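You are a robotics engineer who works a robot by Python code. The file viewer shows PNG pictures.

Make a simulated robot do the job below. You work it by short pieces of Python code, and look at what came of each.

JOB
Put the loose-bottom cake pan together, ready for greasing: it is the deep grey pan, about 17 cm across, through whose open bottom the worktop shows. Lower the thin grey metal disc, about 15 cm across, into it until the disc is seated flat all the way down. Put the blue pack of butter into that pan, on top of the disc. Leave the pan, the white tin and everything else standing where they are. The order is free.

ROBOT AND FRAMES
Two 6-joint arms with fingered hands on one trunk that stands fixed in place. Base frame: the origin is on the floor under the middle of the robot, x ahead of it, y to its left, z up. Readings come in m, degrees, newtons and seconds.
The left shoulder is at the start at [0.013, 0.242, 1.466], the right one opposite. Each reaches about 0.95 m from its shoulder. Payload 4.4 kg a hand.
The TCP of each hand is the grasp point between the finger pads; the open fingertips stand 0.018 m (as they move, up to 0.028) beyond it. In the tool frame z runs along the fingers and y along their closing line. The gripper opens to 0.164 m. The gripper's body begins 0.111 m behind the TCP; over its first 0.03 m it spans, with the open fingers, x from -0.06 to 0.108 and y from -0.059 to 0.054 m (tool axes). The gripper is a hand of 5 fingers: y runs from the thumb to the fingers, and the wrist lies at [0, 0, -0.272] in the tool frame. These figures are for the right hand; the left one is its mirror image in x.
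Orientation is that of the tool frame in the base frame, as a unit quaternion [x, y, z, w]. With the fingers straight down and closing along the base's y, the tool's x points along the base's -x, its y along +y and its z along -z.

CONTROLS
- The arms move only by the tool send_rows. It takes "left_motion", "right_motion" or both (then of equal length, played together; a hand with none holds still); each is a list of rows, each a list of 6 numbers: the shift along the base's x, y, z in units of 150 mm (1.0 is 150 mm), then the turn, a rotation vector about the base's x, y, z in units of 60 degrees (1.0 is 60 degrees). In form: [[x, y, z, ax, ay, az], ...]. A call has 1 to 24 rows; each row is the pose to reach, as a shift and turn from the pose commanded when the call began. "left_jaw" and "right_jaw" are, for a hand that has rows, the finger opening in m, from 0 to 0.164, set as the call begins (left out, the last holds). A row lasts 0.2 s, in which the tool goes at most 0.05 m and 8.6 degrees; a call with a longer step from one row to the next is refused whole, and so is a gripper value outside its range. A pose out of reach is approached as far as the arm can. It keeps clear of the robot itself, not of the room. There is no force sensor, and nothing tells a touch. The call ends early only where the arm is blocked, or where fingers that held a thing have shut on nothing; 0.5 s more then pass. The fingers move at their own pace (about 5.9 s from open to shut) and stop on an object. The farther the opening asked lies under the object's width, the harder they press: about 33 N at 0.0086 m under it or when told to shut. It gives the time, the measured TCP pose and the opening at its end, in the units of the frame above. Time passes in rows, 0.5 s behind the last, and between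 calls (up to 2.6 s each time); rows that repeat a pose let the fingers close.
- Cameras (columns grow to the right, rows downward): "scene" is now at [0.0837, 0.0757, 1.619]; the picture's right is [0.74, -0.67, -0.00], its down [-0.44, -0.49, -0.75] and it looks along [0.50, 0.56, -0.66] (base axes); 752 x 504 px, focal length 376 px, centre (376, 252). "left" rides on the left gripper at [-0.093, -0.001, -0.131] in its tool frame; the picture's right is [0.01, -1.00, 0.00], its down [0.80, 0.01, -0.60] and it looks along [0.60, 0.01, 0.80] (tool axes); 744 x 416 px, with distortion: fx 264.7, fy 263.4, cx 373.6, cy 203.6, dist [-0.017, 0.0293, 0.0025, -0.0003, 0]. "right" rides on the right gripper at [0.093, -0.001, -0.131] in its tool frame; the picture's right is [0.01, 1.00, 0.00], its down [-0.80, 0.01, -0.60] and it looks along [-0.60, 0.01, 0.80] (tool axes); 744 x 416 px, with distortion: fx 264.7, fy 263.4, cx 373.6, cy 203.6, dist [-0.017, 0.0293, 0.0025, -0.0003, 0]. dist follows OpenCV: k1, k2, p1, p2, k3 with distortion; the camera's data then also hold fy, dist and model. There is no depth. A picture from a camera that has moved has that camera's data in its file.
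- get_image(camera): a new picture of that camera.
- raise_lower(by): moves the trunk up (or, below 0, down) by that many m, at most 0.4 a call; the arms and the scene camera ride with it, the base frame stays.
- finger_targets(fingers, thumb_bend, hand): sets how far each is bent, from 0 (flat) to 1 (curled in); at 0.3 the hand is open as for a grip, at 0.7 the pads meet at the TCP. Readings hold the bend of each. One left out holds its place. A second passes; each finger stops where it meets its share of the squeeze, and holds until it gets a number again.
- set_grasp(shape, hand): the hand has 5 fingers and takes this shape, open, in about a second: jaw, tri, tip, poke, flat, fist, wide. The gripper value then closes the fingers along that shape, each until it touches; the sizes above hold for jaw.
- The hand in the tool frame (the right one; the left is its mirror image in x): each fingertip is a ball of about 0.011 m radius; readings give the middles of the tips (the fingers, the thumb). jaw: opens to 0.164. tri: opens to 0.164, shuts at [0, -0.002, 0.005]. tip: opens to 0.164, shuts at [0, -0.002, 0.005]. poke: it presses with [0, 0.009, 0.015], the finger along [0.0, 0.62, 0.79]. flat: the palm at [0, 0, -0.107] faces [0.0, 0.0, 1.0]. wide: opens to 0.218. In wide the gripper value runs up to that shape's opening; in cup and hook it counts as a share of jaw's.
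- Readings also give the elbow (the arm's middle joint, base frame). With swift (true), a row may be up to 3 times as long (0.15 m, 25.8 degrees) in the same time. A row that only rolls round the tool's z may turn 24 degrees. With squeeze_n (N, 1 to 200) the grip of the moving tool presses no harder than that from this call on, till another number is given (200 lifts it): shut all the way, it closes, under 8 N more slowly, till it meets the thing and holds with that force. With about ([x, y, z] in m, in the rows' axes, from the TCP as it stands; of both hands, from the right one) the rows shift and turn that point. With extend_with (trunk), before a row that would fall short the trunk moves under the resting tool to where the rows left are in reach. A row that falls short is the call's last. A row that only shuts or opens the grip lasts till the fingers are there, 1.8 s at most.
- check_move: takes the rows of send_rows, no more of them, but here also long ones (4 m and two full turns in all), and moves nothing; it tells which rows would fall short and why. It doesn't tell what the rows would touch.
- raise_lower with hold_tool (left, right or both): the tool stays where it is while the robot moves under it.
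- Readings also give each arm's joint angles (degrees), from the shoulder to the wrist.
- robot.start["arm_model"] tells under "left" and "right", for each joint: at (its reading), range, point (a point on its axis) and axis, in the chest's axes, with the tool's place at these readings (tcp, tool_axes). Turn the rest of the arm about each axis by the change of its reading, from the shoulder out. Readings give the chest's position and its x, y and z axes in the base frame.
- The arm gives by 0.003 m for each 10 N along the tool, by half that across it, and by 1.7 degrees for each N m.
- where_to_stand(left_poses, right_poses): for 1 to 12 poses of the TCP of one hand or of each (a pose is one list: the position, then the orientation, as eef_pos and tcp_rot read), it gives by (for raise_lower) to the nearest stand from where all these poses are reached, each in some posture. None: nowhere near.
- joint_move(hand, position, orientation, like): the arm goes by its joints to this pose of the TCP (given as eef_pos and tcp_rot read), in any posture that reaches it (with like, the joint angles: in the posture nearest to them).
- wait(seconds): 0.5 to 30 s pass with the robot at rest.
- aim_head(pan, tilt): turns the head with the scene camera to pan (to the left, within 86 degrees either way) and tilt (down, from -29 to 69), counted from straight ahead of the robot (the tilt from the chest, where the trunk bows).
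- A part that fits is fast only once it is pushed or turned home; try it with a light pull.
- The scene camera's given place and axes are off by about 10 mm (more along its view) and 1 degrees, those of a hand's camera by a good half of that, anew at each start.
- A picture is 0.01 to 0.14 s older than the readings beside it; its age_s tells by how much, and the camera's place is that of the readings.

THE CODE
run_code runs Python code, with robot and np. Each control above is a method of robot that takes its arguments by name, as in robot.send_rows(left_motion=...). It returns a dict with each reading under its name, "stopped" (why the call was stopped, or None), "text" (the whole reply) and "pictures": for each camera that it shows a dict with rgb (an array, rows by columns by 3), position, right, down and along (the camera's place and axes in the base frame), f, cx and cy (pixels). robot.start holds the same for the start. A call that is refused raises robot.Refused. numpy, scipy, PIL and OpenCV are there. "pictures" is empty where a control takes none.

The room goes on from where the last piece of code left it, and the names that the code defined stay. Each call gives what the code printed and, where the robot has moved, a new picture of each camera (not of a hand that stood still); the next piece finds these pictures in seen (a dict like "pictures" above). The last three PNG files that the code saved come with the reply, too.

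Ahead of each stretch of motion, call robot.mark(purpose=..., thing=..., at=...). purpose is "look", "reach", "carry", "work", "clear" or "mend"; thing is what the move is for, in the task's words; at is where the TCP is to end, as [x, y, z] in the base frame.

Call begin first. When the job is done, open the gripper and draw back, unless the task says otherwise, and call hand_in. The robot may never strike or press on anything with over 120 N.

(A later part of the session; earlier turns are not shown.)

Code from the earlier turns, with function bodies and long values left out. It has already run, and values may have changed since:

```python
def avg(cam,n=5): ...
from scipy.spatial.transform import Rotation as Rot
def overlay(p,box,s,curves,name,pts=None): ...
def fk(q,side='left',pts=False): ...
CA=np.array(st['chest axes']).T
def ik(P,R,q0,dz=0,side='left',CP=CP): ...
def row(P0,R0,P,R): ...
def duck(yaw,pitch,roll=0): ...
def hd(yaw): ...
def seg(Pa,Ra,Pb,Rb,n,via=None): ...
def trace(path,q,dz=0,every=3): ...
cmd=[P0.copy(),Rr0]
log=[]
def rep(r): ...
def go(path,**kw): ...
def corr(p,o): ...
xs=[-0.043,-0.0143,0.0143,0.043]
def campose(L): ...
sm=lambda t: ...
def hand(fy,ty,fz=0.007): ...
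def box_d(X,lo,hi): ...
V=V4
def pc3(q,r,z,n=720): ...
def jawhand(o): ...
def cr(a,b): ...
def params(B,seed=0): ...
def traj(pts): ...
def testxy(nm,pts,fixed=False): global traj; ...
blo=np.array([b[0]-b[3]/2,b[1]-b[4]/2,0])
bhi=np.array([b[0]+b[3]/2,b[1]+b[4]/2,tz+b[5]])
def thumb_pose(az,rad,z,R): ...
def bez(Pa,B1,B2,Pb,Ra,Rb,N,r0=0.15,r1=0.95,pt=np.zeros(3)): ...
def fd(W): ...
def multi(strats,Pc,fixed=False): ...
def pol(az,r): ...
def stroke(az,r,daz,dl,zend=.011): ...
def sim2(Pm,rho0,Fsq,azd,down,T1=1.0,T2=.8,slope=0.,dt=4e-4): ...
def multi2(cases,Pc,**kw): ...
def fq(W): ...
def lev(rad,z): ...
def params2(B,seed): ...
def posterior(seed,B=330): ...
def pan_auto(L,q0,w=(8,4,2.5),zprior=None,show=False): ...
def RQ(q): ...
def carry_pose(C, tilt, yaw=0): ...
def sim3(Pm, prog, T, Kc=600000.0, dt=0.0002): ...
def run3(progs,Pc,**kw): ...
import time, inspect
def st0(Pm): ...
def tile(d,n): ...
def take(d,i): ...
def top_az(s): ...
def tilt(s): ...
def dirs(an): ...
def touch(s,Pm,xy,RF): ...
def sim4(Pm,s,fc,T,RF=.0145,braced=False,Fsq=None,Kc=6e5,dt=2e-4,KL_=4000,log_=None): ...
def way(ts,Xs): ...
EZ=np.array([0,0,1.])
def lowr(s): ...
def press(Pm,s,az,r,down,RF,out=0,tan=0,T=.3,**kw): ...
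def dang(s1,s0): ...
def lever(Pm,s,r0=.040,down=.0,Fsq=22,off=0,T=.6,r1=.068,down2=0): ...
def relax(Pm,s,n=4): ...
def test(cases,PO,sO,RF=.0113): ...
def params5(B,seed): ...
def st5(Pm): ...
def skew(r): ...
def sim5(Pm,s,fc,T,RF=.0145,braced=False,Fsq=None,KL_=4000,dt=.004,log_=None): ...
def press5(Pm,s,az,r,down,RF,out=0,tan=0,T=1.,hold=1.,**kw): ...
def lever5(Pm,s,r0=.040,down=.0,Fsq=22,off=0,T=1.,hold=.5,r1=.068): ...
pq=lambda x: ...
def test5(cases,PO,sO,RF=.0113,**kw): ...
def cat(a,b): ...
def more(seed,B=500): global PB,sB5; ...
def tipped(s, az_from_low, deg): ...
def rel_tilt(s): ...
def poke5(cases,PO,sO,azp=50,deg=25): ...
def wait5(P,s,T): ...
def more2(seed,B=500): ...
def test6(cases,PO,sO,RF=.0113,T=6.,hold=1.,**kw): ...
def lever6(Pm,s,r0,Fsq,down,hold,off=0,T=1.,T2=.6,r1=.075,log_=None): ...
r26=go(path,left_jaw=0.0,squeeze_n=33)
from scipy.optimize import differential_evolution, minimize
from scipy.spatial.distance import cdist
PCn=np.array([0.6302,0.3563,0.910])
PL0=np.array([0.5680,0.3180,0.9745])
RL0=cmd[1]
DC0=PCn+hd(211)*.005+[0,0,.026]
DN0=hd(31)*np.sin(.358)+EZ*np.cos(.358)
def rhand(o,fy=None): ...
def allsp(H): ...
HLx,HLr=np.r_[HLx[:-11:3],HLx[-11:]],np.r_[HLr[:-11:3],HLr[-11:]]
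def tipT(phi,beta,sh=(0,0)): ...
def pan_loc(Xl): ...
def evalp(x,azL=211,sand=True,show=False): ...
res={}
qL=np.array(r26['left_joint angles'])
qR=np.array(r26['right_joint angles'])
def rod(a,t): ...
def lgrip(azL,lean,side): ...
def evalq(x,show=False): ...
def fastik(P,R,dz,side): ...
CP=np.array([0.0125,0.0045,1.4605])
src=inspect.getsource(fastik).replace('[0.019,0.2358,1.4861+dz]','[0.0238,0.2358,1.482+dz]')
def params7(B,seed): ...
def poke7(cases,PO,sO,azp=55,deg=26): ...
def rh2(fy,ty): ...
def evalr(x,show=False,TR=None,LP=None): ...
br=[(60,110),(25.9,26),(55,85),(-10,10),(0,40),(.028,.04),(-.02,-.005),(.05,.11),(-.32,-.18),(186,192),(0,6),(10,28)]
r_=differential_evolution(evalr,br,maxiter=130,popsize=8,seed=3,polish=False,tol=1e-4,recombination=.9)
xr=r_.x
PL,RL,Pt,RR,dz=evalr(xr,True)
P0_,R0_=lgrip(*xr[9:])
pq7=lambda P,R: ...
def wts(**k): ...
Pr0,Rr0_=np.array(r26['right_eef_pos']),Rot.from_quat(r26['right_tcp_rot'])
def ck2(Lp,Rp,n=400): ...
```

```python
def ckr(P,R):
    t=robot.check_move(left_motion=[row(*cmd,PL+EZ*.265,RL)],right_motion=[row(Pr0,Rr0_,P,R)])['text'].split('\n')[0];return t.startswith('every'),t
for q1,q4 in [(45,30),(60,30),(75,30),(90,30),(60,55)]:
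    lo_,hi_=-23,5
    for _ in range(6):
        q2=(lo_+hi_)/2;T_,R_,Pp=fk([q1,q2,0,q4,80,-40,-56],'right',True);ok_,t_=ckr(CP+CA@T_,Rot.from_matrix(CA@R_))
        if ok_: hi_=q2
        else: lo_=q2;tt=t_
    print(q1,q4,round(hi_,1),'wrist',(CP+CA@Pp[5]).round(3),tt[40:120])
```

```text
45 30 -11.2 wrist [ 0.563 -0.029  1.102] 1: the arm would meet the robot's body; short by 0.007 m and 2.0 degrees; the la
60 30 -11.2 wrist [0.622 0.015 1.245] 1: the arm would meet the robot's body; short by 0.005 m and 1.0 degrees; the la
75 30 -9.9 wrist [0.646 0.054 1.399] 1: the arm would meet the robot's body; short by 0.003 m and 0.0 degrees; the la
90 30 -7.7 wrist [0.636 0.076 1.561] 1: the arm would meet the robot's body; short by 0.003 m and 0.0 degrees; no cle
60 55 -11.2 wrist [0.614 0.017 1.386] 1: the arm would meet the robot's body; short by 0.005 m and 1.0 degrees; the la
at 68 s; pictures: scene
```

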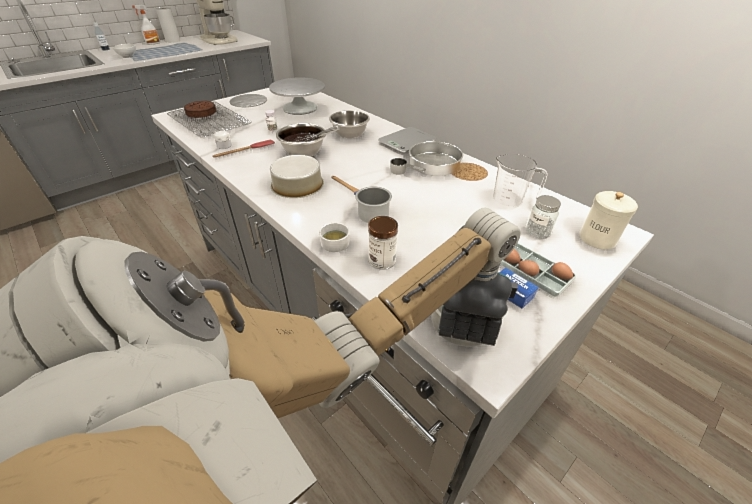

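```python
exec(src.replace("return math.degrees(q2),","return math.degrees(q2)-np.interp(math.degrees(q1),[65,75,90],[-11.2,-9.9,-7.7]),"))
srcr=inspect.getsource(evalr).replace("dz,azL,lean,side=x","dz,azL,lean,side,sx,sy=x").replace("tipT(phi,beta)","tipT(phi,beta,(sx,sy))").replace("max(-19.5-a[0],0)+max(-19.5-a2[0],0)","max(.7-a[0],0)*5").replace("max(.018-a[3],0)","max(.01-a[3],0)").replace("max(c0[2]-110,0)","max(c0[2]-111,0)*W0").replace("+abs(side)*1e-4","+abs(side)*1e-4+np.hypot(sx,sy)*.15")
exec(srcr)
br=[(60,125),(25.9,26),(65,100),(-10,10),(-10,40),(.026,.042),(-.028,-.005),(.05,.11),(-.40,-.2),(186,200),(0,8),(10,35),(-.03,.0),(-.04,0)]
t0=time.time()
for W0 in (0,1):
    r_=differential_evolution(evalr,br,maxiter=120,popsize=7,seed=3,polish=False,tol=1e-4,recombination=.9);xr=res[W0]=r_.x;print(r_.fun,time.time()-t0);PL,RL,Pt,RR,dz=evalr(xr,True)
    P0_,R0_=lgrip(*xr[9:12]);print(ik(P0_,R0_,qL,0),ik(P0_,R0_,qL,dz),ik(PL,RL,qL,dz),ik(Pt,RR,qR,dz,'right'),Pt,sep='\n')
    print(wts(left=[(PL,RL)],right=[(Pt,RR)]),wts(left=[(PL+[-.05,.1,.05],RL)],right=[(Pt,RR)]),'centre moved',(tipT(xr[0],xr[1],xr[12:])[0](PCn)-[.63,.36,.91]).round(3))
```

```text
-0.0010610488516420227 32.62372708320618
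[ 99.169  25.98   84.515  -0.299  30.661   0.026  -0.015   0.08   -0.4
 189.363   4.54   10.361  -0.     -0.04 ] 
   {'upthumbpan': 9, 'infingpan': 10, 'thumbtable': 10, 'bodytable': 12, 'touchthumbpan': 16, 'inthumbpan': 16, 'touchbodypan': 38, 'upbodypan': 38} ball [ 0.02  -0.005  0.003] gaps [0.0274 0.0043 0.     0.0121] 3 [ 0.069 -0.059  0.086] 
   R [ 0.419 30.089 57.576  0.01 ] [ 5.627 50.374 63.686  0.041] L [ 72.877  86.257 107.841   0.144] L0 [ 58.01   90.285 131.308   0.159]
(array([  22.3,   26.7,    0. ,   82.7,   35.2,  -95.1, -162. ]), np.float64(0.0))
(array([  46. ,   58.1,    0. ,   99.4,   78.5, -115. , -134.3]), np.float64(0.055))
(array([  48.1,   61.6,    0. ,   86.3,   96.9, -107.9, -134.9]), np.float64(0.0))
(array([ 74.4,  -9.5,   0. ,  30.2,  93.5, -57.6, -49.3]), np.float64(0.0))
[0.67585753 0.31490787 0.99680136]
by: -0.5 by: -0.5 centre moved [-0.001 -0.036  0.034]
0.0005009372921750965 67.33040642738342
[ 92.24   25.997  83.844   0.12   33.435   0.026  -0.015   0.08   -0.4
 197.038   7.811  26.115  -0.     -0.04 ] 
   {'upthumbpan': 10, 'infingpan': 10, 'thumbtable': 10, 'bodytable': 10, 'touchthumbpan': 16, 'inthumbpan': 16, 'touchbodypan': 38, 'upbodypan': 38} ball [ 0.02  -0.005  0.003] gaps [0.0271 0.004  0.     0.012 ] 3 [ 0.069 -0.059  0.086] 
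   R [ 0.423 30.129 56.998  0.01 ] [ 5.56  50.737 63.249  0.042] L [78.447 87.199 91.38   0.147] L0 [ 68.654  95.498 110.876   0.179]
(array([  16.1,   32.2,    0. ,   83.5,   53.4,  -81.6, -158.5]), np.float64(0.0))
(array([  47.6,   57.3,    0. ,   95.5,   82.8, -110.9, -127.5]), np.float64(0.0))
(array([  39.2,   67.2,    0. ,   87.3,  110.2,  -91.4, -131.4]), np.float64(0.0))
(array([ 74.3,  -9.5,   0. ,  30.2,  92.8, -57. , -46.2]), np.float64(0.0))
[0.67898279 0.31448229 0.99455672]
by: -0.5 by: -0.5 centre moved [-0.    -0.036  0.034]
at 68 s; pictures: scene
```

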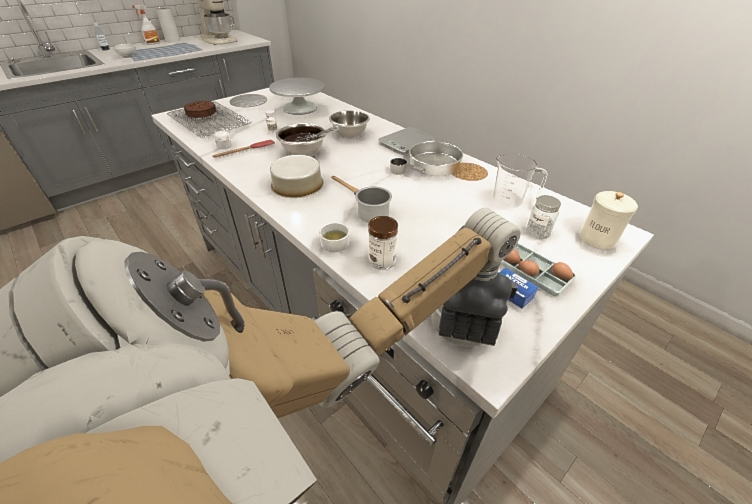

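```python
for W0 in (0,1):
    xr=res[W0];import io,contextlib
    with contextlib.redirect_stdout(io.StringIO()): PL,RL,Pt,RR,dz=evalr(xr,True)
    P0_,R0_=lgrip(*xr[9:12])
    for d in [(0,.04),(0,.03),(0,.02),(0,.01),(0,0),(-.01,0),(0,-.005),(0,-.01),(-.01,-.01),(-.01,-.02)]:
        d=np.r_[d,0];print(W0,d,wts(left=[(PL+d,RL)],right=[(Pt+d,RR)]),wts(left=[(PL+d,RL),(P0_,R0_)],right=[(Pt+d,RR),(Pt+d+[0,-.15,0],RR)]))
```

```text
0 [0.   0.04 0.  ] by: None by: None
0 [0.   0.03 0.  ] by: None by: None
0 [0.   0.02 0.  ] by: -0.5 by: None
0 [0.   0.01 0.  ] by: -0.5 by: None
0 [0 0 0] by: -0.5 by: None
0 [-0.01  0.    0.  ] by: -0.5 by: None
0 [ 0.    -0.005  0.   ] by: -0.5 by: None
0 [ 0.   -0.01  0.  ] by: -0.5 by: None
0 [-0.01 -0.01  0.  ] by: -0.5 by: None
0 [-0.01 -0.02  0.  ] by: -0.5 by: None
1 [0.   0.04 0.  ] by: None by: None
1 [0.   0.03 0.  ] by: None by: None
1 [0.   0.02 0.  ] by: -0.5 by: -0.5
1 [0.   0.01 0.  ] by: -0.5 by: -0.5
1 [0 0 0] by: -0.5 by: -0.5
1 [-0.01  0.    0.  ] by: -0.5 by: -0.5
1 [ 0.    -0.005  0.   ] by: -0.5 by: -0.5
1 [ 0.   -0.01  0.  ] by: -0.5 by: -0.5
1 [-0.01 -0.01  0.  ] by: -0.5 by: -0.5
1 [-0.01 -0.02  0.  ] by: -0.6 by: -0.5
at 68 s; pictures: scene
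```

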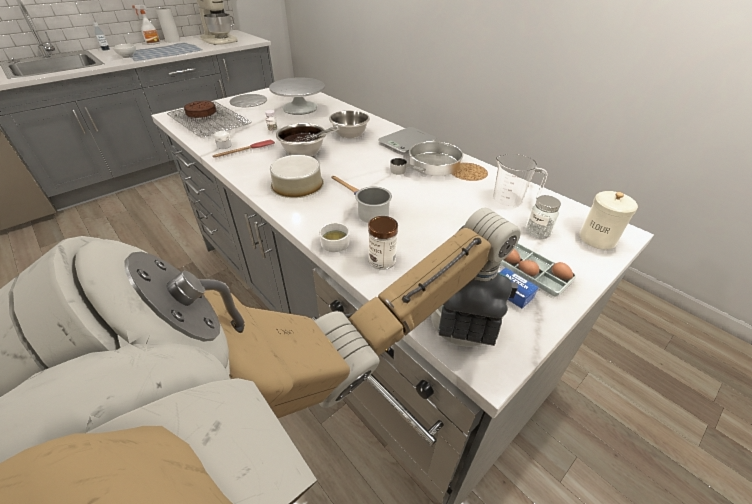

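```python
T,Rw=tipT(92,26,(0,-.03));Ptt=Pt+[0,.01,0]
for azL,lean,side in [(197,8,26),(197,3,24),(197,3,20),(185,3,26),(185,3,22),(185,6,20),(175,3,26),(175,6,22),(165,3,26),(165,8,22)]:
    P0_,R0_=lgrip(azL,lean,side);print(azL,lean,side,wts(left=[(T(P0_),Rw*R0_),(P0_,R0_),(P0_+[0,0,.06],R0_)],right=[(Ptt,RR),(Ptt+[0,-.15,0],RR),(Ptt+[0,-.15,0],RR)]),ik(P0_+[0,0,.06],R0_,qL,0),ik(P0_,R0_,[40,60,0,90,90,-100,-130],-.5),ik(T(P0_),Rw*R0_,[40,60,0,90,90,-100,-130],-.5)[0])
```

```text
197 8 26 by: None (array([  17.6,   36.5,    0. ,   90.4,   56.9,  -86.8, -152.1]), np.float64(0.0)) (array([  58.4,   60.6,    0. ,   90.8,   87.4, -115. , -124.7]), np.float64(0.0185)) [  54.7   67.3    0.    78.4  109.3 -102.2 -126.5]
197 3 24 by: None (array([  21.5,   35.4,    0. ,   86.3,   55.7,  -92.6, -151.2]), np.float64(0.0)) (array([  57.4,   61.1,    0. ,   90.1,   89.5, -115. , -123.1]), np.float64(0.0399)) [  59.9   63.4    0.    72.2  106.3 -110.2 -125.7]
197 3 20 by: None (array([  22.6,   33.6,    0. ,   87.4,   50.3,  -95.8, -150. ]), np.float64(0.0)) (array([  56.4,   61.7,    0. ,   92.7,   88.5, -115. , -122.7]), np.float64(0.0546)) [  62.9   61.7    0.    71.4  101.9 -114.3 -125.1]
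185 3 26 by: None (array([  24.4,   37.6,    0. ,   78.1,   61.9,  -94.7, -166.9]), np.float64(0.0)) (array([  56.6,   62.6,    0. ,   85.4,   94.2, -115. , -136.6]), np.float64(0.0457)) [  61.    62.4    0.    64.4  108.5 -114.1 -141.2]
185 3 22 by: None (array([  24.7,   36.3,    0. ,   80.6,   56.9,  -96.7, -165.1]), np.float64(0.0)) (array([  55.9,   63.2,    0. ,   88.3,   92.7, -115. , -136.1]), np.float64(0.0566)) [  61.5   62.3    0.    66.8  105.8 -115.  -140. ]
185 6 20 by: None (array([  22.7,   36.1,    0. ,   84.8,   54.5,  -95. , -164.2]), np.float64(0.0)) (array([  56. ,   63.3,    0. ,   90.3,   90.4, -115. , -136.8]), np.float64(0.0514)) [  61.5   62.8    0.    69.1  104.  -114.4 -140.1]
175 3 26 by: None (array([  25.5,   38.2,    0. ,   78.2,   62. ,  -98.6, -172. ]), np.float64(0.0261)) (array([  55.4,   63.9,    0. ,   83.2,   96.9, -115. , -147.4]), np.float64(0.0615)) [  59.7   62.5    0.    62.5  110.5 -115.  -152.1]
175 6 22 by: None (array([  23.7,   37.8,    0. ,   82.4,   58.6,  -96.9, -172. ]), np.float64(0.0201)) (array([  55.5,   64.2,    0. ,   86.1,   93.8, -115. , -148.3]), np.float64(0.057)) [  60.4   63.     0.    64.9  107.1 -115.  -152.6]
165 3 26 by: None (array([  25.1,   38.8,    0. ,   82.5,   61.9, -102.4, -172. ]), np.float64(0.0704)) (array([  54.2,   64.9,    0. ,   81.6,   98.8, -115. , -157.9]), np.float64(0.0809)) [  57.8   62.8    0.    62.3  112.3 -115.  -162.3]
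165 8 22 by: None (array([  21.9,   39.4,    0. ,   88.3,   59.7,  -98.4, -172. ]), np.float64(0.066)) (array([  55.1,   64.9,    0. ,   83.5,   95.1, -115. , -160.3]), np.float64(0.0635)) [  59.3   63.3    0.    62.9  108.5 -115.  -164.7]
at 68 s; pictures: scene
```

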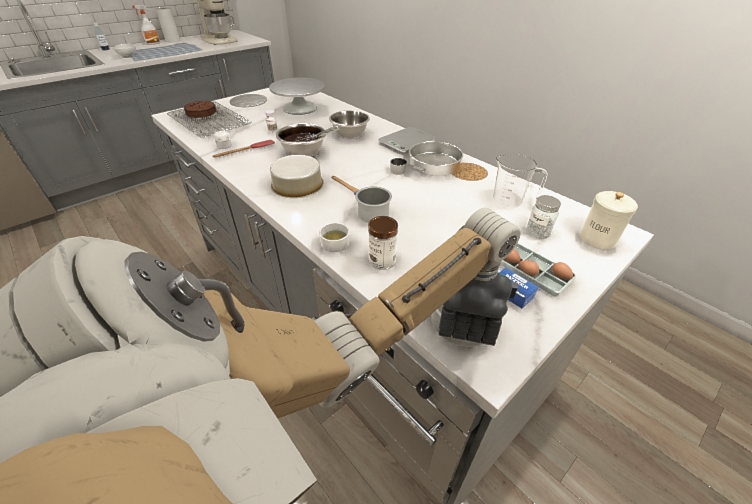

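```python
def wts(**k):
    r=robot.where_to_stand(**{a+'_poses':[pq7(*p_) for p_ in v] for a,v in k.items()});return r.get('by')
for azL,lean,side in [(197,8,26),(197,4,30),(197,4,34),(190,4,32),(190,4,36),(185,5,36),(205,4,28)]:
    P0_,R0_=lgrip(azL,lean,side);_,Rh=lgrip(azL,lean+10,side+4);Rb=(Ptt+[0,-.15,0],RR)
    print(azL,lean,side,wts(left=[(T(P0_),Rw*R0_)],right=[(Ptt,RR)]),wts(left=[(T(P0_),Rw*R0_),(P0_,R0_)],right=[(Ptt,RR),Rb]),wts(left=[(T(P0_),Rw*R0_),(P0_+[0,0,.07],Rh)],right=[(Ptt,RR),Rb]),ik(P0_+[0,0,.07],Rh,qL,0),ik(P0_,R0_,[40,60,0,90,90,-100,-130],-.45))
for dy in (.02,.01,0,-.01,-.02,-.03): print(dy,wts(left=[(T(P0_)+[0,.1,0],Rw*R0_)],right=[(Ptt+[0,dy,0],RR)]),[np.round(fastik(Ptt+[0,dy,0],RR,d,'right'),3)[[0,3]] for d in (-.35,-.4,-.45,-.5)])
```

```text
197 8 26 -0.5 -0.5 -0.5 (array([  10.6,   39.1,    0. ,   97.3,   59.6,  -75. , -154.9]), np.float64(0.0)) (array([  54.3,   58. ,    0. ,   92.4,   84.2, -115. , -126.1]), np.float64(0.0024))
197 4 30 -0.5 -0.5 -0.5 (array([  12.3,   40.4,    0. ,   92.4,   66.8,  -75.8, -157.3]), np.float64(0.0)) (array([  54.7,   58.1,    0. ,   87.7,   88. , -114.7, -126.4]), np.float64(0.0))
197 4 34 -0.5 -0.5 -0.5 (array([  11.7,   41.4,    0. ,   89.9,   72.5,  -73.3, -161. ]), np.float64(0.0)) (array([  52.2,   60.4,    0. ,   87.7,   92.4, -110.1, -127.2]), np.float64(0.0))
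190 4 32 -0.5 -0.5 -0.5 (array([  14.5,   42.1,    0. ,   85.6,   74.4,  -78. , -168.6]), np.float64(0.0)) (array([  54.7,   58.9,    0. ,   83.1,   91.6, -115. , -135.3]), np.float64(0.0017))
190 4 36 -0.5 -0.5 -0.5 (array([  14.4,   42.7,    0. ,   82.8,   79.5,  -76.9, -172. ]), np.float64(0.0017)) (array([  53. ,   60.3,    0. ,   82. ,   95.4, -111.9, -136.3]), np.float64(0.0))
185 5 36 -0.5 -0.5 -0.5 (array([  14.9,   43.2,    0. ,   84.2,   78.8,  -79.3, -172. ]), np.float64(0.0229)) (array([  54.3,   59.8,    0. ,   78.6,   95.6, -114.2, -142.8]), np.float64(0.0))
205 4 28 -0.5 -0.5 -0.5 (array([  11.1,   37.3,    0. ,   98.2,   56.6,  -75.9, -145.1]), np.float64(0.0)) (array([  54.8,   56.6,    0. ,   92.5,   83.5, -115. , -116.5]), np.float64(0.0016))
0.02 None [array([-2.908, -0.01 ]), array([-2.518, -0.002]), array([-1.584,  0.002]), array([-0.795,  0.003])]
0.01 -0.5 [array([-2.168, -0.006]), array([-1.406,  0.002]), array([-0.62 ,  0.006]), array([0.141, 0.007])]
0 -0.5 [array([-1.418, -0.002]), array([-0.436,  0.006]), array([0.246, 0.01 ]), array([1.007, 0.011])]
-0.01 -0.5 [array([-0.264,  0.002]), array([0.424, 0.01 ]), array([1.083, 0.015]), array([1.849, 0.016])]
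-0.02 -0.5 [array([0.648, 0.006]), array([1.231, 0.014]), array([1.912, 0.018]), array([2.686, 0.02 ])]
-0.03 -0.5 [array([1.487, 0.01 ]), array([2.035, 0.018]), array([2.72 , 0.022]), array([3.526, 0.023])]
at 68 s; pictures: scene
```

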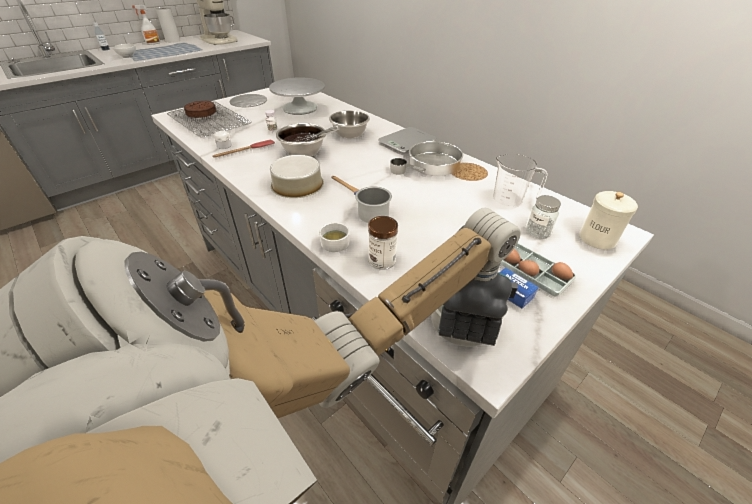

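```python
Ph,Rh=lgrip(198,14,35);Ph=Ph+[0,0,.065]
Pu=np.array([0.5680,0.3185,0.9755])
path=[(cmd[0]+(Pu-cmd[0])*s,cmd[1]) for s in (.25,.6,1)]
n=11;rv=(Rh*cmd[1].inv()).as_rotvec()
for s in np.arange(1,n+1)/n:
    a=sm(s);b=sm(np.clip((s-.15)/.85,0,1));path.append((Pu+(Ph-Pu)*[b,b,.85*a+.15*(1-(1-s)**2)],Rot.from_rotvec(rv*b)*cmd[1]))
def clr(P,R,H,pc=None,Rp=None):
    pc=PCn if pc is None else pc;Rp=Rot.identity() if Rp is None else Rp;o={}
    for k,(X,r) in H.items():
        W=P+R.apply(X);Xl=Rp.inv().apply(W-pc);o[k]=round((pan_loc(Xl)-r).min()*1e3,1)
        if k=='thumb': o['disc']=round((((Xl+PCn-DC0)@DN0)-r).min()*1e3,1)
    return o
for i,(P,R) in enumerate(path): print(i,P.round(4),clr(P,R,jawhand(min(.04,.028*.2*(i+1)))))
trace(path,qL);print(robot.check_move(left_motion=[row(*cmd,*x) for x in path])['text'].split('\n')[0])
q=ik(Ph,Rh,qL,0)[0]
for d in (-.1,-.2,-.3,-.4,-.5): q,e=ik(Ph,Rh,q,d);print(d,q,e,(CP+[0,0,d]+CA@fk(q,pts=True)[2][3]).round(2))
```

```text
0 [0.5682 0.3192 0.9666] {'thumb': np.float64(4.6), 'disc': np.float64(-5.2), 'fing': np.float64(-3.4), 'body': np.float64(87.0)}
1 [0.5681 0.3188 0.9708] {'thumb': np.float64(7.1), 'disc': np.float64(-0.3), 'fing': np.float64(-0.3), 'body': np.float64(91.1)}
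2 [0.568  0.3185 0.9755] {'thumb': np.float64(9.7), 'disc': np.float64(5.1), 'fing': np.float64(2.3), 'body': np.float64(95.7)}
3 [0.568  0.3185 0.9784] {'thumb': np.float64(12.5), 'disc': np.float64(9.0), 'fing': np.float64(2.8), 'body': np.float64(98.6)}
4 [0.568  0.3186 0.9834] {'thumb': np.float64(15.2), 'disc': np.float64(14.8), 'fing': np.float64(2.4), 'body': np.float64(103.5)}
5 [0.5676 0.3193 0.99  ] {'thumb': np.float64(18.3), 'disc': np.float64(22.2), 'fing': np.float64(3.5), 'body': np.float64(109.0)}
6 [0.5669 0.3208 0.9976] {'thumb': np.float64(23.1), 'disc': np.float64(31.0), 'fing': np.float64(6.7), 'body': np.float64(113.6)}
7 [0.5659 0.3227 1.0057] {'thumb': np.float64(27.3), 'disc': np.float64(39.7), 'fing': np.float64(8.4), 'body': np.float64(117.3)}
8 [0.5649 0.325  1.014 ] {'thumb': np.float64(32.7), 'disc': np.float64(48.4), 'fing': np.float64(11.1), 'body': np.float64(119.7)}
9 [0.5637 0.3273 1.0219] {'thumb': np.float64(38.9), 'disc': np.float64(56.9), 'fing': np.float64(12.7), 'body': np.float64(121.2)}
10 [0.5627 0.3295 1.0289] {'thumb': np.float64(45.0), 'disc': np.float64(64.6), 'fing': np.float64(12.1), 'body': np.float64(121.9)}
11 [0.5618 0.3313 1.0344] {'thumb': np.float64(50.3), 'disc': np.float64(70.9), 'fing': np.float64(11.9), 'body': np.float64(122.1)}
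12 [0.5612 0.3325 1.0382] {'thumb': np.float64(53.9), 'disc': np.float64(75.1), 'fing': np.float64(11.8), 'body': np.float64(121.9)}
13 [0.561  0.333  1.0395] {'thumb': np.float64(55.3), 'disc': np.float64(76.6), 'fing': np.float64(11.8), 'body': np.float64(121.5)}
   [0.568 0.318 0.976] [  29.5   17.3    0.    77.4   16.  -103.8 -140.4] 0.0 el [0.24 0.33 1.18] wr [0.56 0.31 1.25]
   [0.568 0.319 0.99 ] [  28.6   18.9    0.    80.7   19.1 -104.6 -140.4] 0.0 el [0.23 0.34 1.18] wr [0.55 0.32 1.26]
   [0.565 0.325 1.014] [  21.1   28.1    0.    90.5   38.6  -95.2 -143.3] 0.0 el [0.19 0.4  1.18] wr [0.5  0.38 1.27]
   [0.562 0.331 1.034] [  13.4   37.9    0.    92.7   60.8  -78.8 -152.9] 0.0 el [0.14 0.46 1.2 ] wr [0.46 0.44 1.26]
   [0.561 0.333 1.04 ] [  11.7   40.     0.    91.9   67.1  -74.5 -157.4] 0.0 el [0.12 0.47 1.2 ] wr [0.45 0.46 1.25]
every row is in reach
-0.1 [  15.7   49.5    0.   100.1   74.2  -79.2 -146.4] 0.0 [0.14 0.51 1.15]
-0.2 [  22.8   58.8    0.   103.5   82.9  -83.2 -137.8] 0.0 [0.16 0.54 1.11]
-0.3 [  33.2   65.2    0.   102.3   90.4  -89.3 -132. ] 0.0 [0.19 0.55 1.07]
-0.4 [  47.5   66.5    0.    96.5   93.7  -99.5 -127.9] 0.0 [0.23 0.54 1.02]
-0.5 [  65.    63.3    0.    86.1   91.3 -112.4 -125.9] 0.0 [0.28 0.51 0.98]
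at 68 s; pictures: scene
```

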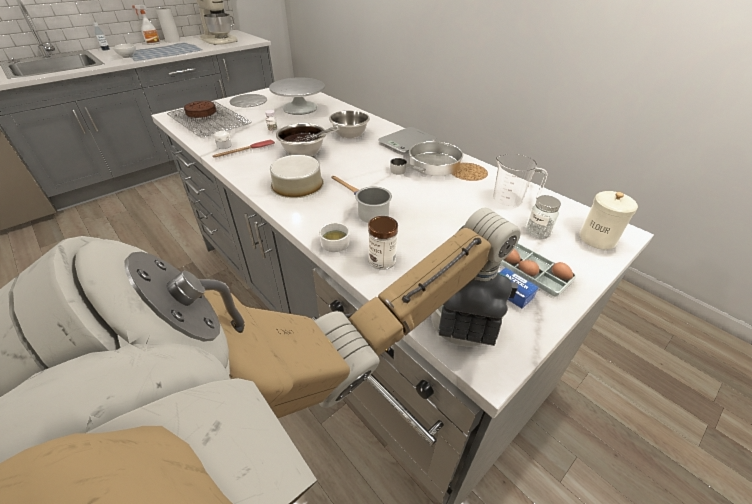

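```python
offs=[0,.001,.004,.006,.007,.008]+[.008]*8
path2=[(P+hd(208)*o_,R) for (P,R),o_ in zip(path,offs)]
robot.mark(purpose='mend',thing='cake pan',at=path2[-1][0].tolist())
r27=go(path2,left_jaw=0.04)
if not r27['stopped']:
    r28=rep(robot.raise_lower(by=-0.4,hold_tool='left'));print(r28['text'])
L28=avg('left',4)
```

```text
stopped None t 70.8 pos [0.5516, 0.3318, 1.0404] w 0.0404 bend [0.6, 0.6] q [9.4, 40.7, 0.0, 95.4, 66.9, -73.3, -155.7]
 tips [[-0.0429, 0.0312, 0.0071], [-0.0142, 0.0312, 0.0064], [0.0141, 0.0308, 0.0073], [0.0422, 0.0309, 0.0076], [-0.0001, -0.0339, 0.0027]]
 err mm [-2.3  2.6  0.9] deg [ 0.12 -0.31  0.3 ] chest [0.009, 0.0039, 1.4645]
stopped None t 77.2 pos [0.554, 0.3295, 1.0417] w 0.0404 bend [0.6, 0.6] q [44.9, 80.9, 0.0, 104.5, 104.8, -88.5, -125.4]
 tips [[-0.0429, 0.0312, 0.0071], [-0.0142, 0.0312, 0.0064], [0.0141, 0.0308, 0.0073], [0.0422, 0.0309, 0.0076], [-0.0001, -0.0339, 0.0027]]
 err mm [0.1 0.3 2.2] deg [ 0.09 -0.16  0.25] chest [0.0358, 0.0011, 1.0655]
time: 77.2
left_eef_pos: [0.554, 0.3295, 1.0417]
left_tcp_rot: [0.767, -0.55, 0.322, 0.07]
left_gripper_width: 0.0404
left_shape: jaw
left_bend: [0.6, 0.6]
left_fingertips: [[-0.0429, 0.0312, 0.0071], [-0.0142, 0.0312, 0.0064], [0.0141, 0.0308, 0.0073], [0.0422, 0.0309, 0.0076], [-0.0001, -0.0339, 0.0027]]
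left_joint angles: [44.9, 80.9, 0.0, 104.5, 104.8, -88.5, -125.4]
left_elbow: [0.1964, 0.5691, 1.0635]
right_eef_pos: [0.6615, -0.2417, 0.7012]
right_tcp_rot: [0.0, 1.0, -0.001, -0.001]
right_gripper_width: 0.1639
right_shape: jaw
right_bend: [0.3, 0.3]
right_fingertips: [[0.0428, 0.093, 0.0079], [0.0144, 0.0938, 0.007], [-0.015, 0.0929, 0.0077], [-0.0432, 0.0925, 0.0066], [0.0004, -0.0961, 0.0037]]
right_joint angles: [54.4, 16.5, 0.0, 68.7, 18.3, -115.1, -79.5]
right_elbow: [0.3506, -0.2864, 0.8668]
trunk travel left (down, up): [-0.317, 0.425]
chest position: [0.0358, 0.0011, 1.0655]
chest axes: [[0.9937, -0.0002, -0.1122], [0.0, 1.0, -0.0019], [0.1122, 0.0019, 0.9937]]
head pan, tilt: [48.1, 40.7]
at 77 s; pictures: scene, right, left
```

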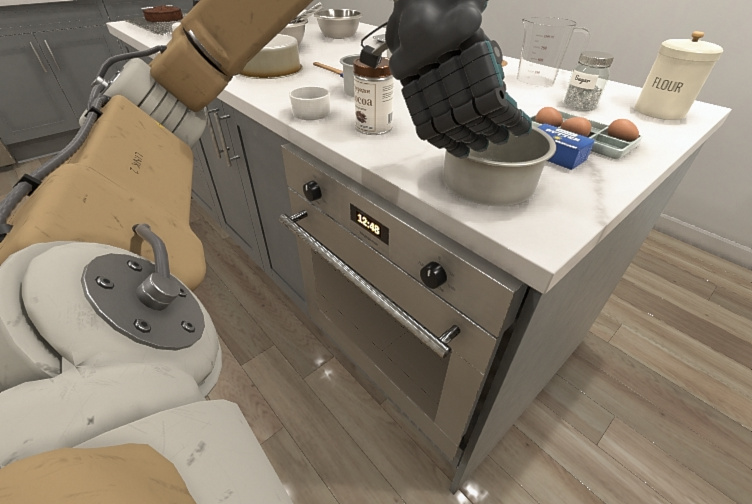

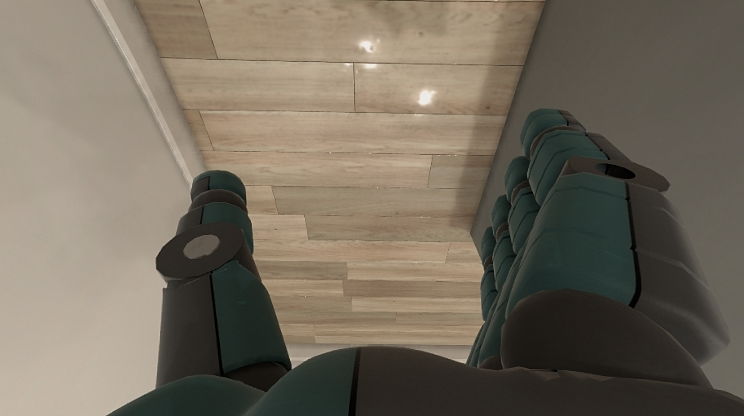

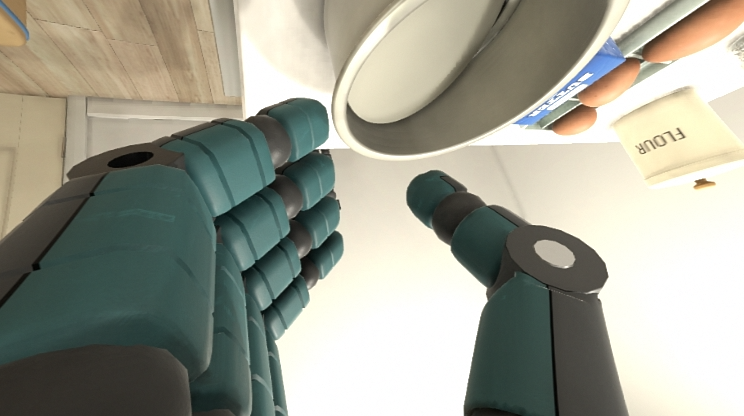

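```python
def setchest(r):
    global CP,CA,qL,qR
    CA=Rot.from_matrix(np.array(r['chest axes']).T).as_matrix();qL=np.array(r['left_joint angles']);qR=np.array(r['right_joint angles'])
    a=np.array(r['left_eef_pos'])-CA@fk(qL)[0];b=np.array(r['right_eef_pos'])-CA@fk(qR,'right')[0];CP=(a+b+np.array(r['chest position']))/3;ik.__defaults__=(0,'left',CP);print(a.round(4),b.round(4),r['chest position'])
setchest(r28)
Rr28=avg('right',2);S28=avg('scene',4)
print(campose(L28)[0]-cmd[0],Rr28['position'],[np.array(r['right_eef_pos']) for r in log[-6:]])
Pr0,Rr0_=np.array(r28['right_eef_pos']),Rot.from_quat(r28['right_tcp_rot'])
def ck2(Lp,Rp):
    t_=robot.check_move(left_motion=[row(*cmd,*Lp)],right_motion=[row(Pr0,Rr0_,*Rp)])['text'];return [l_[:125].replace('would fall short: row 1 (row 1','') for l_ in t_.split('\ntime')[0].split('\n') if 'fingertips' not in l_]
for g_ in [(197,4,24),(190,3,22),(185,3,20),(185,3,16),(175,3,22),(170,3,26)]:
    P0_,R0_=lgrip(*g_);print(g_,ik(P0_,R0_,qL),ik(T(P0_),Rw*R0_,qL),ck2((P0_,R0_),(Ptt-[0,.15,0],RR)))
P0_,R0_=lgrip(185,3,20)
for dy in (.02,.01,0,-.01,-.02): print(dy,ik(Ptt+[0,dy,0],RR,[74,-9,0,30,93,-57,-46],0,'right'),ck2((T(P0_)+[0,dy,0],Rw*R0_),(Ptt+[0,dy,0],RR)))
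```

```text
[0.0437 0.0058 1.0587] [0.0415 0.0049 1.0588] [0.0358, 0.0011, 1.0655]
[-0.00018643  0.00078035  0.0018226 ] [ 0.5672 -0.2436  0.8332] [array([ 0.6601, -0.2418,  1.1004]), array([ 0.6605, -0.2417,  1.1004]), array([ 0.6606, -0.2414,  1.1006]), array([ 0.6615, -0.2422,  1.101 ]), array([ 0.662 , -0.2419,  1.1006]), array([ 0.6615, -0.2417,  0.7012])]
(197, 4, 24) (array([  51.9,   62.2,    0. ,   97.8,   88.3, -112.7, -123.2]), np.float64(0.0)) (array([  42. ,   73.7,    0. ,   87.5,  116.6,  -92.9, -131.5]), np.float64(0.0)) ['every row is in reach']
(190, 3, 22) (array([  52.4,   62.2,    0. ,   95. ,   89.3, -115. , -131.1]), np.float64(0.0079)) (array([  45.4,   70.8,    0. ,   82.9,  114.7,  -99.8, -138.7]), np.float64(0.0)) ['left hand : joint 5 at its end (1 is at the shoulder); short by 0.004 m and 2.0 degrees; the la']
(185, 3, 20) (array([  51.6,   63.3,    0. ,   94.9,   90. , -115. , -136.6]), np.float64(0.0176)) (array([  47.5,   69.3,    0. ,   80.7,  112.7, -103.9, -143.9]), np.float64(0.0)) ['left hand : joint 5 at its end (1 is at the shoulder); short by 0.01 m and 5.0 degrees; the las']
(185, 3, 16) (array([  50.8,   63.8,    0. ,   97.9,   88.3, -115. , -135.8]), np.float64(0.0291)) (array([  49.6,   68.3,    0. ,   81.8,  108.8, -106.6, -142.1]), np.float64(0.0)) ['left hand : joint 5 at its end (1 is at the shoulder); short by 0.021 m and 8.0 degrees; the la']
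(175, 3, 22) (array([  51.1,   64.4,    0. ,   90.4,   93.3, -115. , -149.1]), np.float64(0.0239)) (array([  49.5,   67. ,    0. ,   73.8,  113.1, -108.9, -156.9]), np.float64(0.0)) ['left hand : joint 5 at its end (1 is at the shoulder); short by 0.018 m and 7.0 degrees; the la']
(170, 3, 26) (array([  51. ,   64.6,    0. ,   86. ,   96.5, -115. , -155.9]), np.float64(0.0263)) (array([  50.9,   65.1,    0. ,   67.7,  114.5, -112.1, -164.3]), np.float64(0.0)) ['left hand : joint 5 at its end (1 is at the shoulder); short by 0.018 m and 8.0 degrees; the la']
0.02 (array([ 75.6, -11.9,   0. ,  40.3,  85.1, -54.8, -39.2]), np.float64(0.0)) ["right hand : the arm would meet the robot's body; short by 0.02 m and 3.0 degrees; no clear pos"]
0.01 (array([ 74. , -11.4,   0. ,  43.1,  83.9, -55.8, -37.7]), np.float64(0.0)) ["right hand : the arm would meet the robot's body; short by 0.013 m and 2.0 degrees; the last po"]
0 (array([ 72.5, -10.8,   0. ,  45.6,  83.1, -56.8, -36.3]), np.float64(0.0)) ["right hand : the arm would meet the robot's body; short by 0.003 m and 0.0 degrees; the last po"]
-0.01 (array([ 71.2, -10.2,   0. ,  47.9,  82.5, -57.8, -35.1]), np.float64(0.0)) ['every row is in reach']
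-0.02 (array([ 70. ,  -9.6,   0. ,  50. ,  82. , -58.8, -34. ]), np.float64(0.0)) ['every row is in reach']
at 77 s; pictures: scene
```

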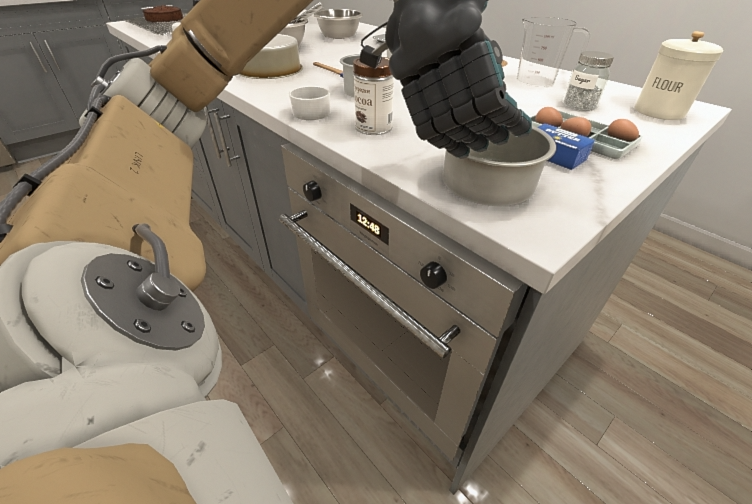

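```python
srcs=srcr.replace("pen*1e-3","0");exec(srcs)
br=[(94.9,95),(25.9,26),(89.9,90),(-5,8),(15,40),(.029,.04),(-.02,-.008),(.05,.11),(-.40,-.399),(193,193.1),(4,4.1),(27,27.1),(-.0001,.0),(-.0341,-.034)]
r_=differential_evolution(evalr,br,maxiter=70,popsize=5,seed=3,polish=False,tol=1e-4,recombination=.9);xr=r_.x;PL,RL,Pt,RR,dz=evalr(xr,True)
P0_,R0_=lgrip(193,4,27)
print(Pt,ck2((PL,RL),(Pt,RR)),ck2((PL,RL),(Pt+[0,.004,0],RR)),ck2((PL,RL),(Pt+[0,.008,0],RR)),ck2((P0_,R0_),(Pt-[0,.15,0],RR)),ik(P0_,R0_,qL))
tips=np.array([[x,.0125,.0065] for x in xs]+[[0,-.009,0]]);Wt=P0_+R0_.apply(tips)-PCn
print(np.c_[np.degrees(np.arctan2(Wt[:,1],Wt[:,0]))%360,np.hypot(Wt[:,0],Wt[:,1]),Wt[:,2],pan_loc(Wt)].round(4),clr(P0_,R0_,hand(.0125,-.009)),clr(PL0,RL0,hand(.0125,-.009)))
l28=corr(L28,V['l']);overlay(l28,(300,0,680,200),4,[pc3(np.r_[PCn,0,0],.0859,.0736),pc3(np.r_[PCn,0,0],.0777,.0726)],'a.png')
s28=corr(S28,V['s']);overlay(s28,(380,60,660,240),5,[pc3(np.r_[PCn,0,0],.0859,.0736),pc3(np.r_[PCn,0,0],.077,.0)],'b.png')
```

```text
[ 94.962  25.999  89.904   3.084  37.513   0.031  -0.008   0.083  -0.399
 193.03    4.075  27.013  -0.     -0.034] 
   {'infingpan': 10, 'thumbtable': 10, 'bodytable': 10, 'upthumbpan': 12, 'inthumbpan': 14, 'touchthumbpan': 15, 'touchbodypan': 33, 'upbodypan': 33} ball [0.021 0.003 0.001] gaps [0.0308 0.0065 0.0001 0.0129] 3 [ 0.081 -0.041  0.086] 
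   R [-0.224 11.056 63.591 -0.026] [ 5.274 14.366 68.633  0.   ] L [76.846 81.358 96.044  0.126] L0 [ 67.48   89.298 114.34    0.155]
[0.68413323 0.33262556 0.98869958] ['every row is in reach'] ["right hand : the arm would meet the robot's body; short by 0.008 m and 1.0 degrees; the last po"] ["right hand : the arm would meet the robot's body; short by 0.016 m and 2.0 degrees; the last po"] ['every row is in reach'] (array([  50.4,   64.3,    0. ,   95.4,   92.7, -109.8, -129.1]), np.float64(0.0))
[[171.8361   0.0926   0.0381   0.0141]
 [187.694    0.0856   0.0512   0.0071]
 [204.7479   0.086    0.0642   0.0073]
 [220.3734   0.0935   0.0773   0.0078]
 [193.0194   0.0641   0.0653   0.0099]] {'thumb': np.float64(-4.3), 'disc': np.float64(0.1), 'fing': np.float64(-5.8), 'body': np.float64(66.2)} {'thumb': np.float64(-4.4), 'disc': np.float64(-1.5), 'fing': np.float64(-4.1), 'body': np.float64(94.9)}
at 77 s; pictures: scene, a.png, b.png
```

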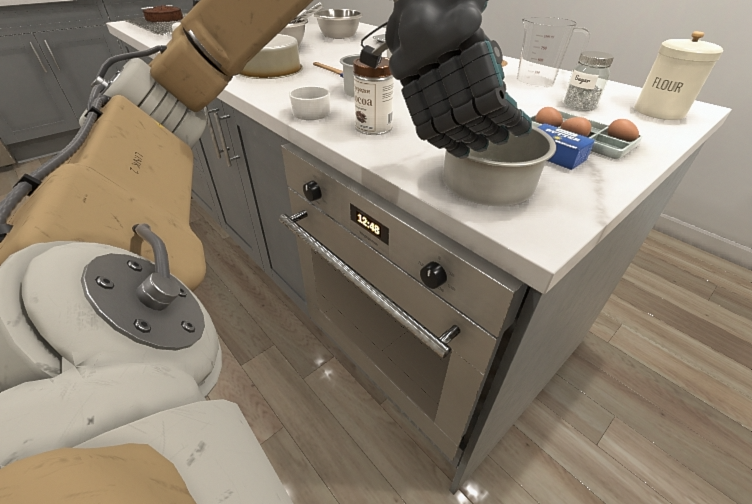

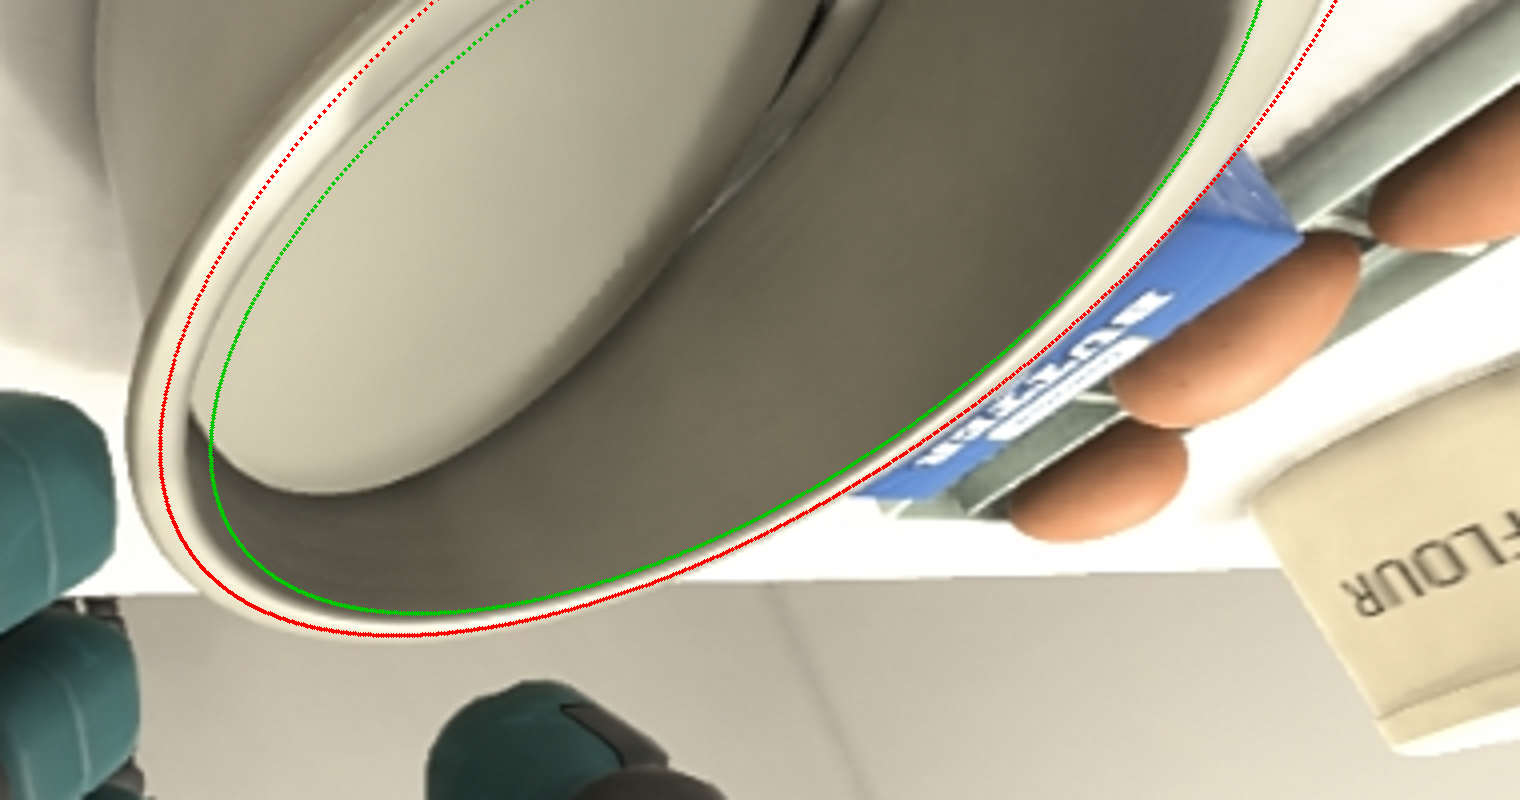

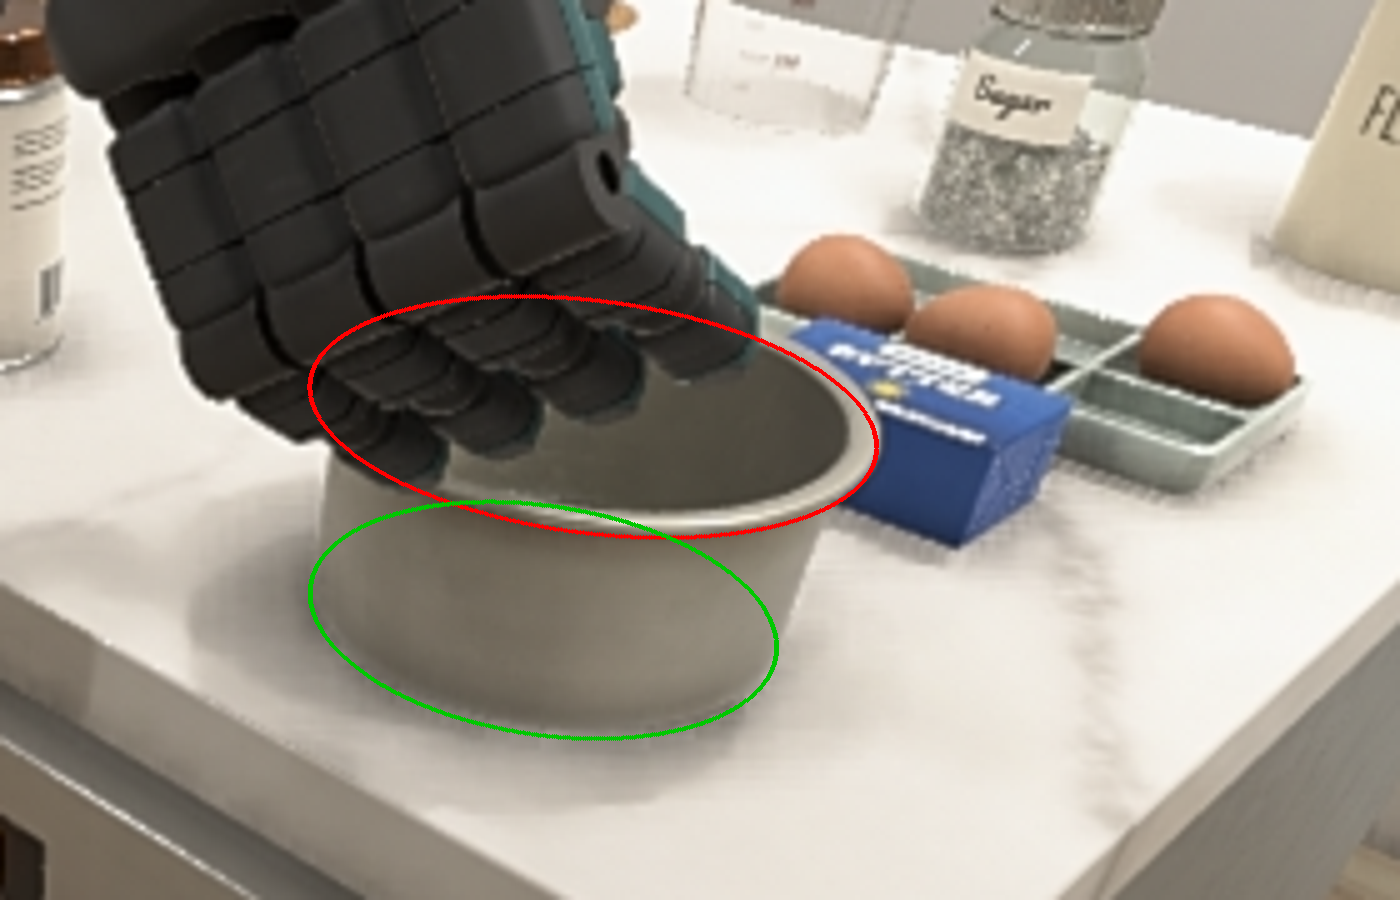

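```python
cmdR=[np.array([0.6610,-0.2418,0.7015]),Rot.from_quat([0,1,0,0])]
def go2(pl,pr,**kw):
    if pl: kw['left_motion']=[row(*cmd,*x) for x in pl]
    if pr: kw['right_motion']=[row(*cmdR,*x) for x in pr]
    r=robot.send_rows(**kw)
    if pl: cmd[0],cmd[1]=np.array(pl[-1][0]),pl[-1][1]
    if pr: cmdR[0],cmdR[1]=np.array(pr[-1][0]),pr[-1][1]
    if r['stopped']: print(r['text'])
    return rep2(r)
def rep2(r):
    rep(r);print('RIGHT',r['right_eef_pos'],'w',r['right_gripper_width'],r['right_bend'],r['right_joint angles'],'\n tips',np.array(r['right_fingertips']).tolist(),'\n err mm',((np.array(r['right_eef_pos'])-cmdR[0])*1e3).round(1),'deg',np.degrees((Rot.from_quat(r['right_tcp_rot'])*cmdR[1].inv()).as_rotvec()).round(2));return r
def steps(c,path):
    P=[c]+list(path);return round(max(np.linalg.norm(b[0]-a[0]) for a,b in zip(P,P[1:])),4),round(max(np.degrees((b[1]*a[1].inv()).magnitude()) for a,b in zip(P,P[1:])),2)
def trap(n,ramp=.25):
    t=(np.arange(n)+.5)/n;v=np.minimum(1,np.minimum(t,1-t)/ramp);return np.cumsum(v)/v.sum()
Ppre=Pt+[0,-.14,.02];W0_=cmdR[0]-cmdR[1].apply(EZ)*.272;W1_=Ppre-RR.apply(EZ)*.272;rv=(RR*cmdR[1].inv()).as_rotvec();n=18;pr=[]
for s in trap(n):
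    R=Rot.from_rotvec(rv*(1.25*s-.25*s**5))*cmdR[1];pr.append((W0_+(W1_-W0_)*[s,s**3,s]+R.apply(EZ)*.272,R))
Pg=P0_+hd(200)*.002+[0,0,.0005]
pl=seg(cmd[0],cmd[1],Pg,R0_,n,via=Pg+hd(200)*.006+[0,0,.03])
print(steps(cmdR,pr),steps(cmd,pl))
for i in range(n):
    X,r=allsp(rhand(max(.099,.164-.0056*i)));W=pr[i][0]+pr[i][1].apply(X);print(i,pr[i][0].round(3),round((box_d(W,[.495,.16,0],[2,2,.91])-r).min(),3),{k:float(v) for k,v in clr(*pl[i],jawhand(.04)).items()})
print(robot.check_move(left_motion=[row(*cmd,*x) for x in pl],right_motion=[row(*cmdR,*x) for x in pr])['text'].split('\n')[0])
```

```text
(np.float64(0.0448), np.float64(8.59)) (np.float64(0.0045), np.float64(0.92))
0 [ 0.66  -0.238  0.702] 0.293 {'thumb': 49.5, 'disc': 71.6, 'fing': 16.6, 'body': 121.0}
1 [ 0.656 -0.225  0.704] 0.283 {'thumb': 46.8, 'disc': 68.9, 'fing': 15.8, 'body': 118.8}
2 [ 0.651 -0.205  0.708] 0.264 {'thumb': 43.8, 'disc': 65.6, 'fing': 15.0, 'body': 116.2}
3 [ 0.645 -0.176  0.717] 0.238 {'thumb': 40.4, 'disc': 62.0, 'fing': 14.5, 'body': 113.2}
4 [ 0.639 -0.139  0.733] 0.205 {'thumb': 36.9, 'disc': 58.1, 'fing': 14.3, 'body': 110.0}
5 [ 0.635 -0.103  0.753] 0.175 {'thumb': 33.3, 'disc': 54.0, 'fing': 14.6, 'body': 106.5}
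6 [ 0.634 -0.068  0.779] 0.147 {'thumb': 29.7, 'disc': 49.7, 'fing': 14.0, 'body': 102.8}
7 [ 0.635 -0.035  0.808] 0.122 {'thumb': 26.4, 'disc': 45.3, 'fing': 12.6, 'body': 99.0}
8 [ 0.639 -0.003  0.839] 0.099 {'thumb': 23.4, 'disc': 40.9, 'fing': 11.7, 'body': 95.2}
9 [0.645 0.026 0.872] 0.083 {'thumb': 20.8, 'disc': 36.5, 'fing': 11.5, 'body': 91.3}
10 [0.652 0.054 0.905] 0.073 {'thumb': 18.9, 'disc': 32.3, 'fing': 11.3, 'body': 87.4}
11 [0.66  0.081 0.937] 0.068 {'thumb': 17.7, 'disc': 28.2, 'fing': 11.6, 'body': 83.7}
12 [0.669 0.107 0.965] 0.046 {'thumb': 17.1, 'disc': 24.4, 'fing': 11.6, 'body': 80.1}
13 [0.676 0.135 0.987] 0.023 {'thumb': 17.2, 'disc': 20.9, 'fing': 11.1, 'body': 76.8}
14 [0.681 0.159 1.   ] 0.024 {'thumb': 17.7, 'disc': 17.7, 'fing': 10.7, 'body': 73.7}
15 [0.683 0.177 1.006] 0.029 {'thumb': 18.2, 'disc': 14.8, 'fing': 10.6, 'body': 71.0}
16 [0.684 0.189 1.008] 0.031 {'thumb': 18.7, 'disc': 12.5, 'fing': 10.8, 'body': 68.7}
17 [0.684 0.193 1.009] 0.031 {'thumb': 19.1, 'disc': 10.6, 'fing': 11.2, 'body': 66.9}
every row is in reach
at 77 s; pictures: scene
```

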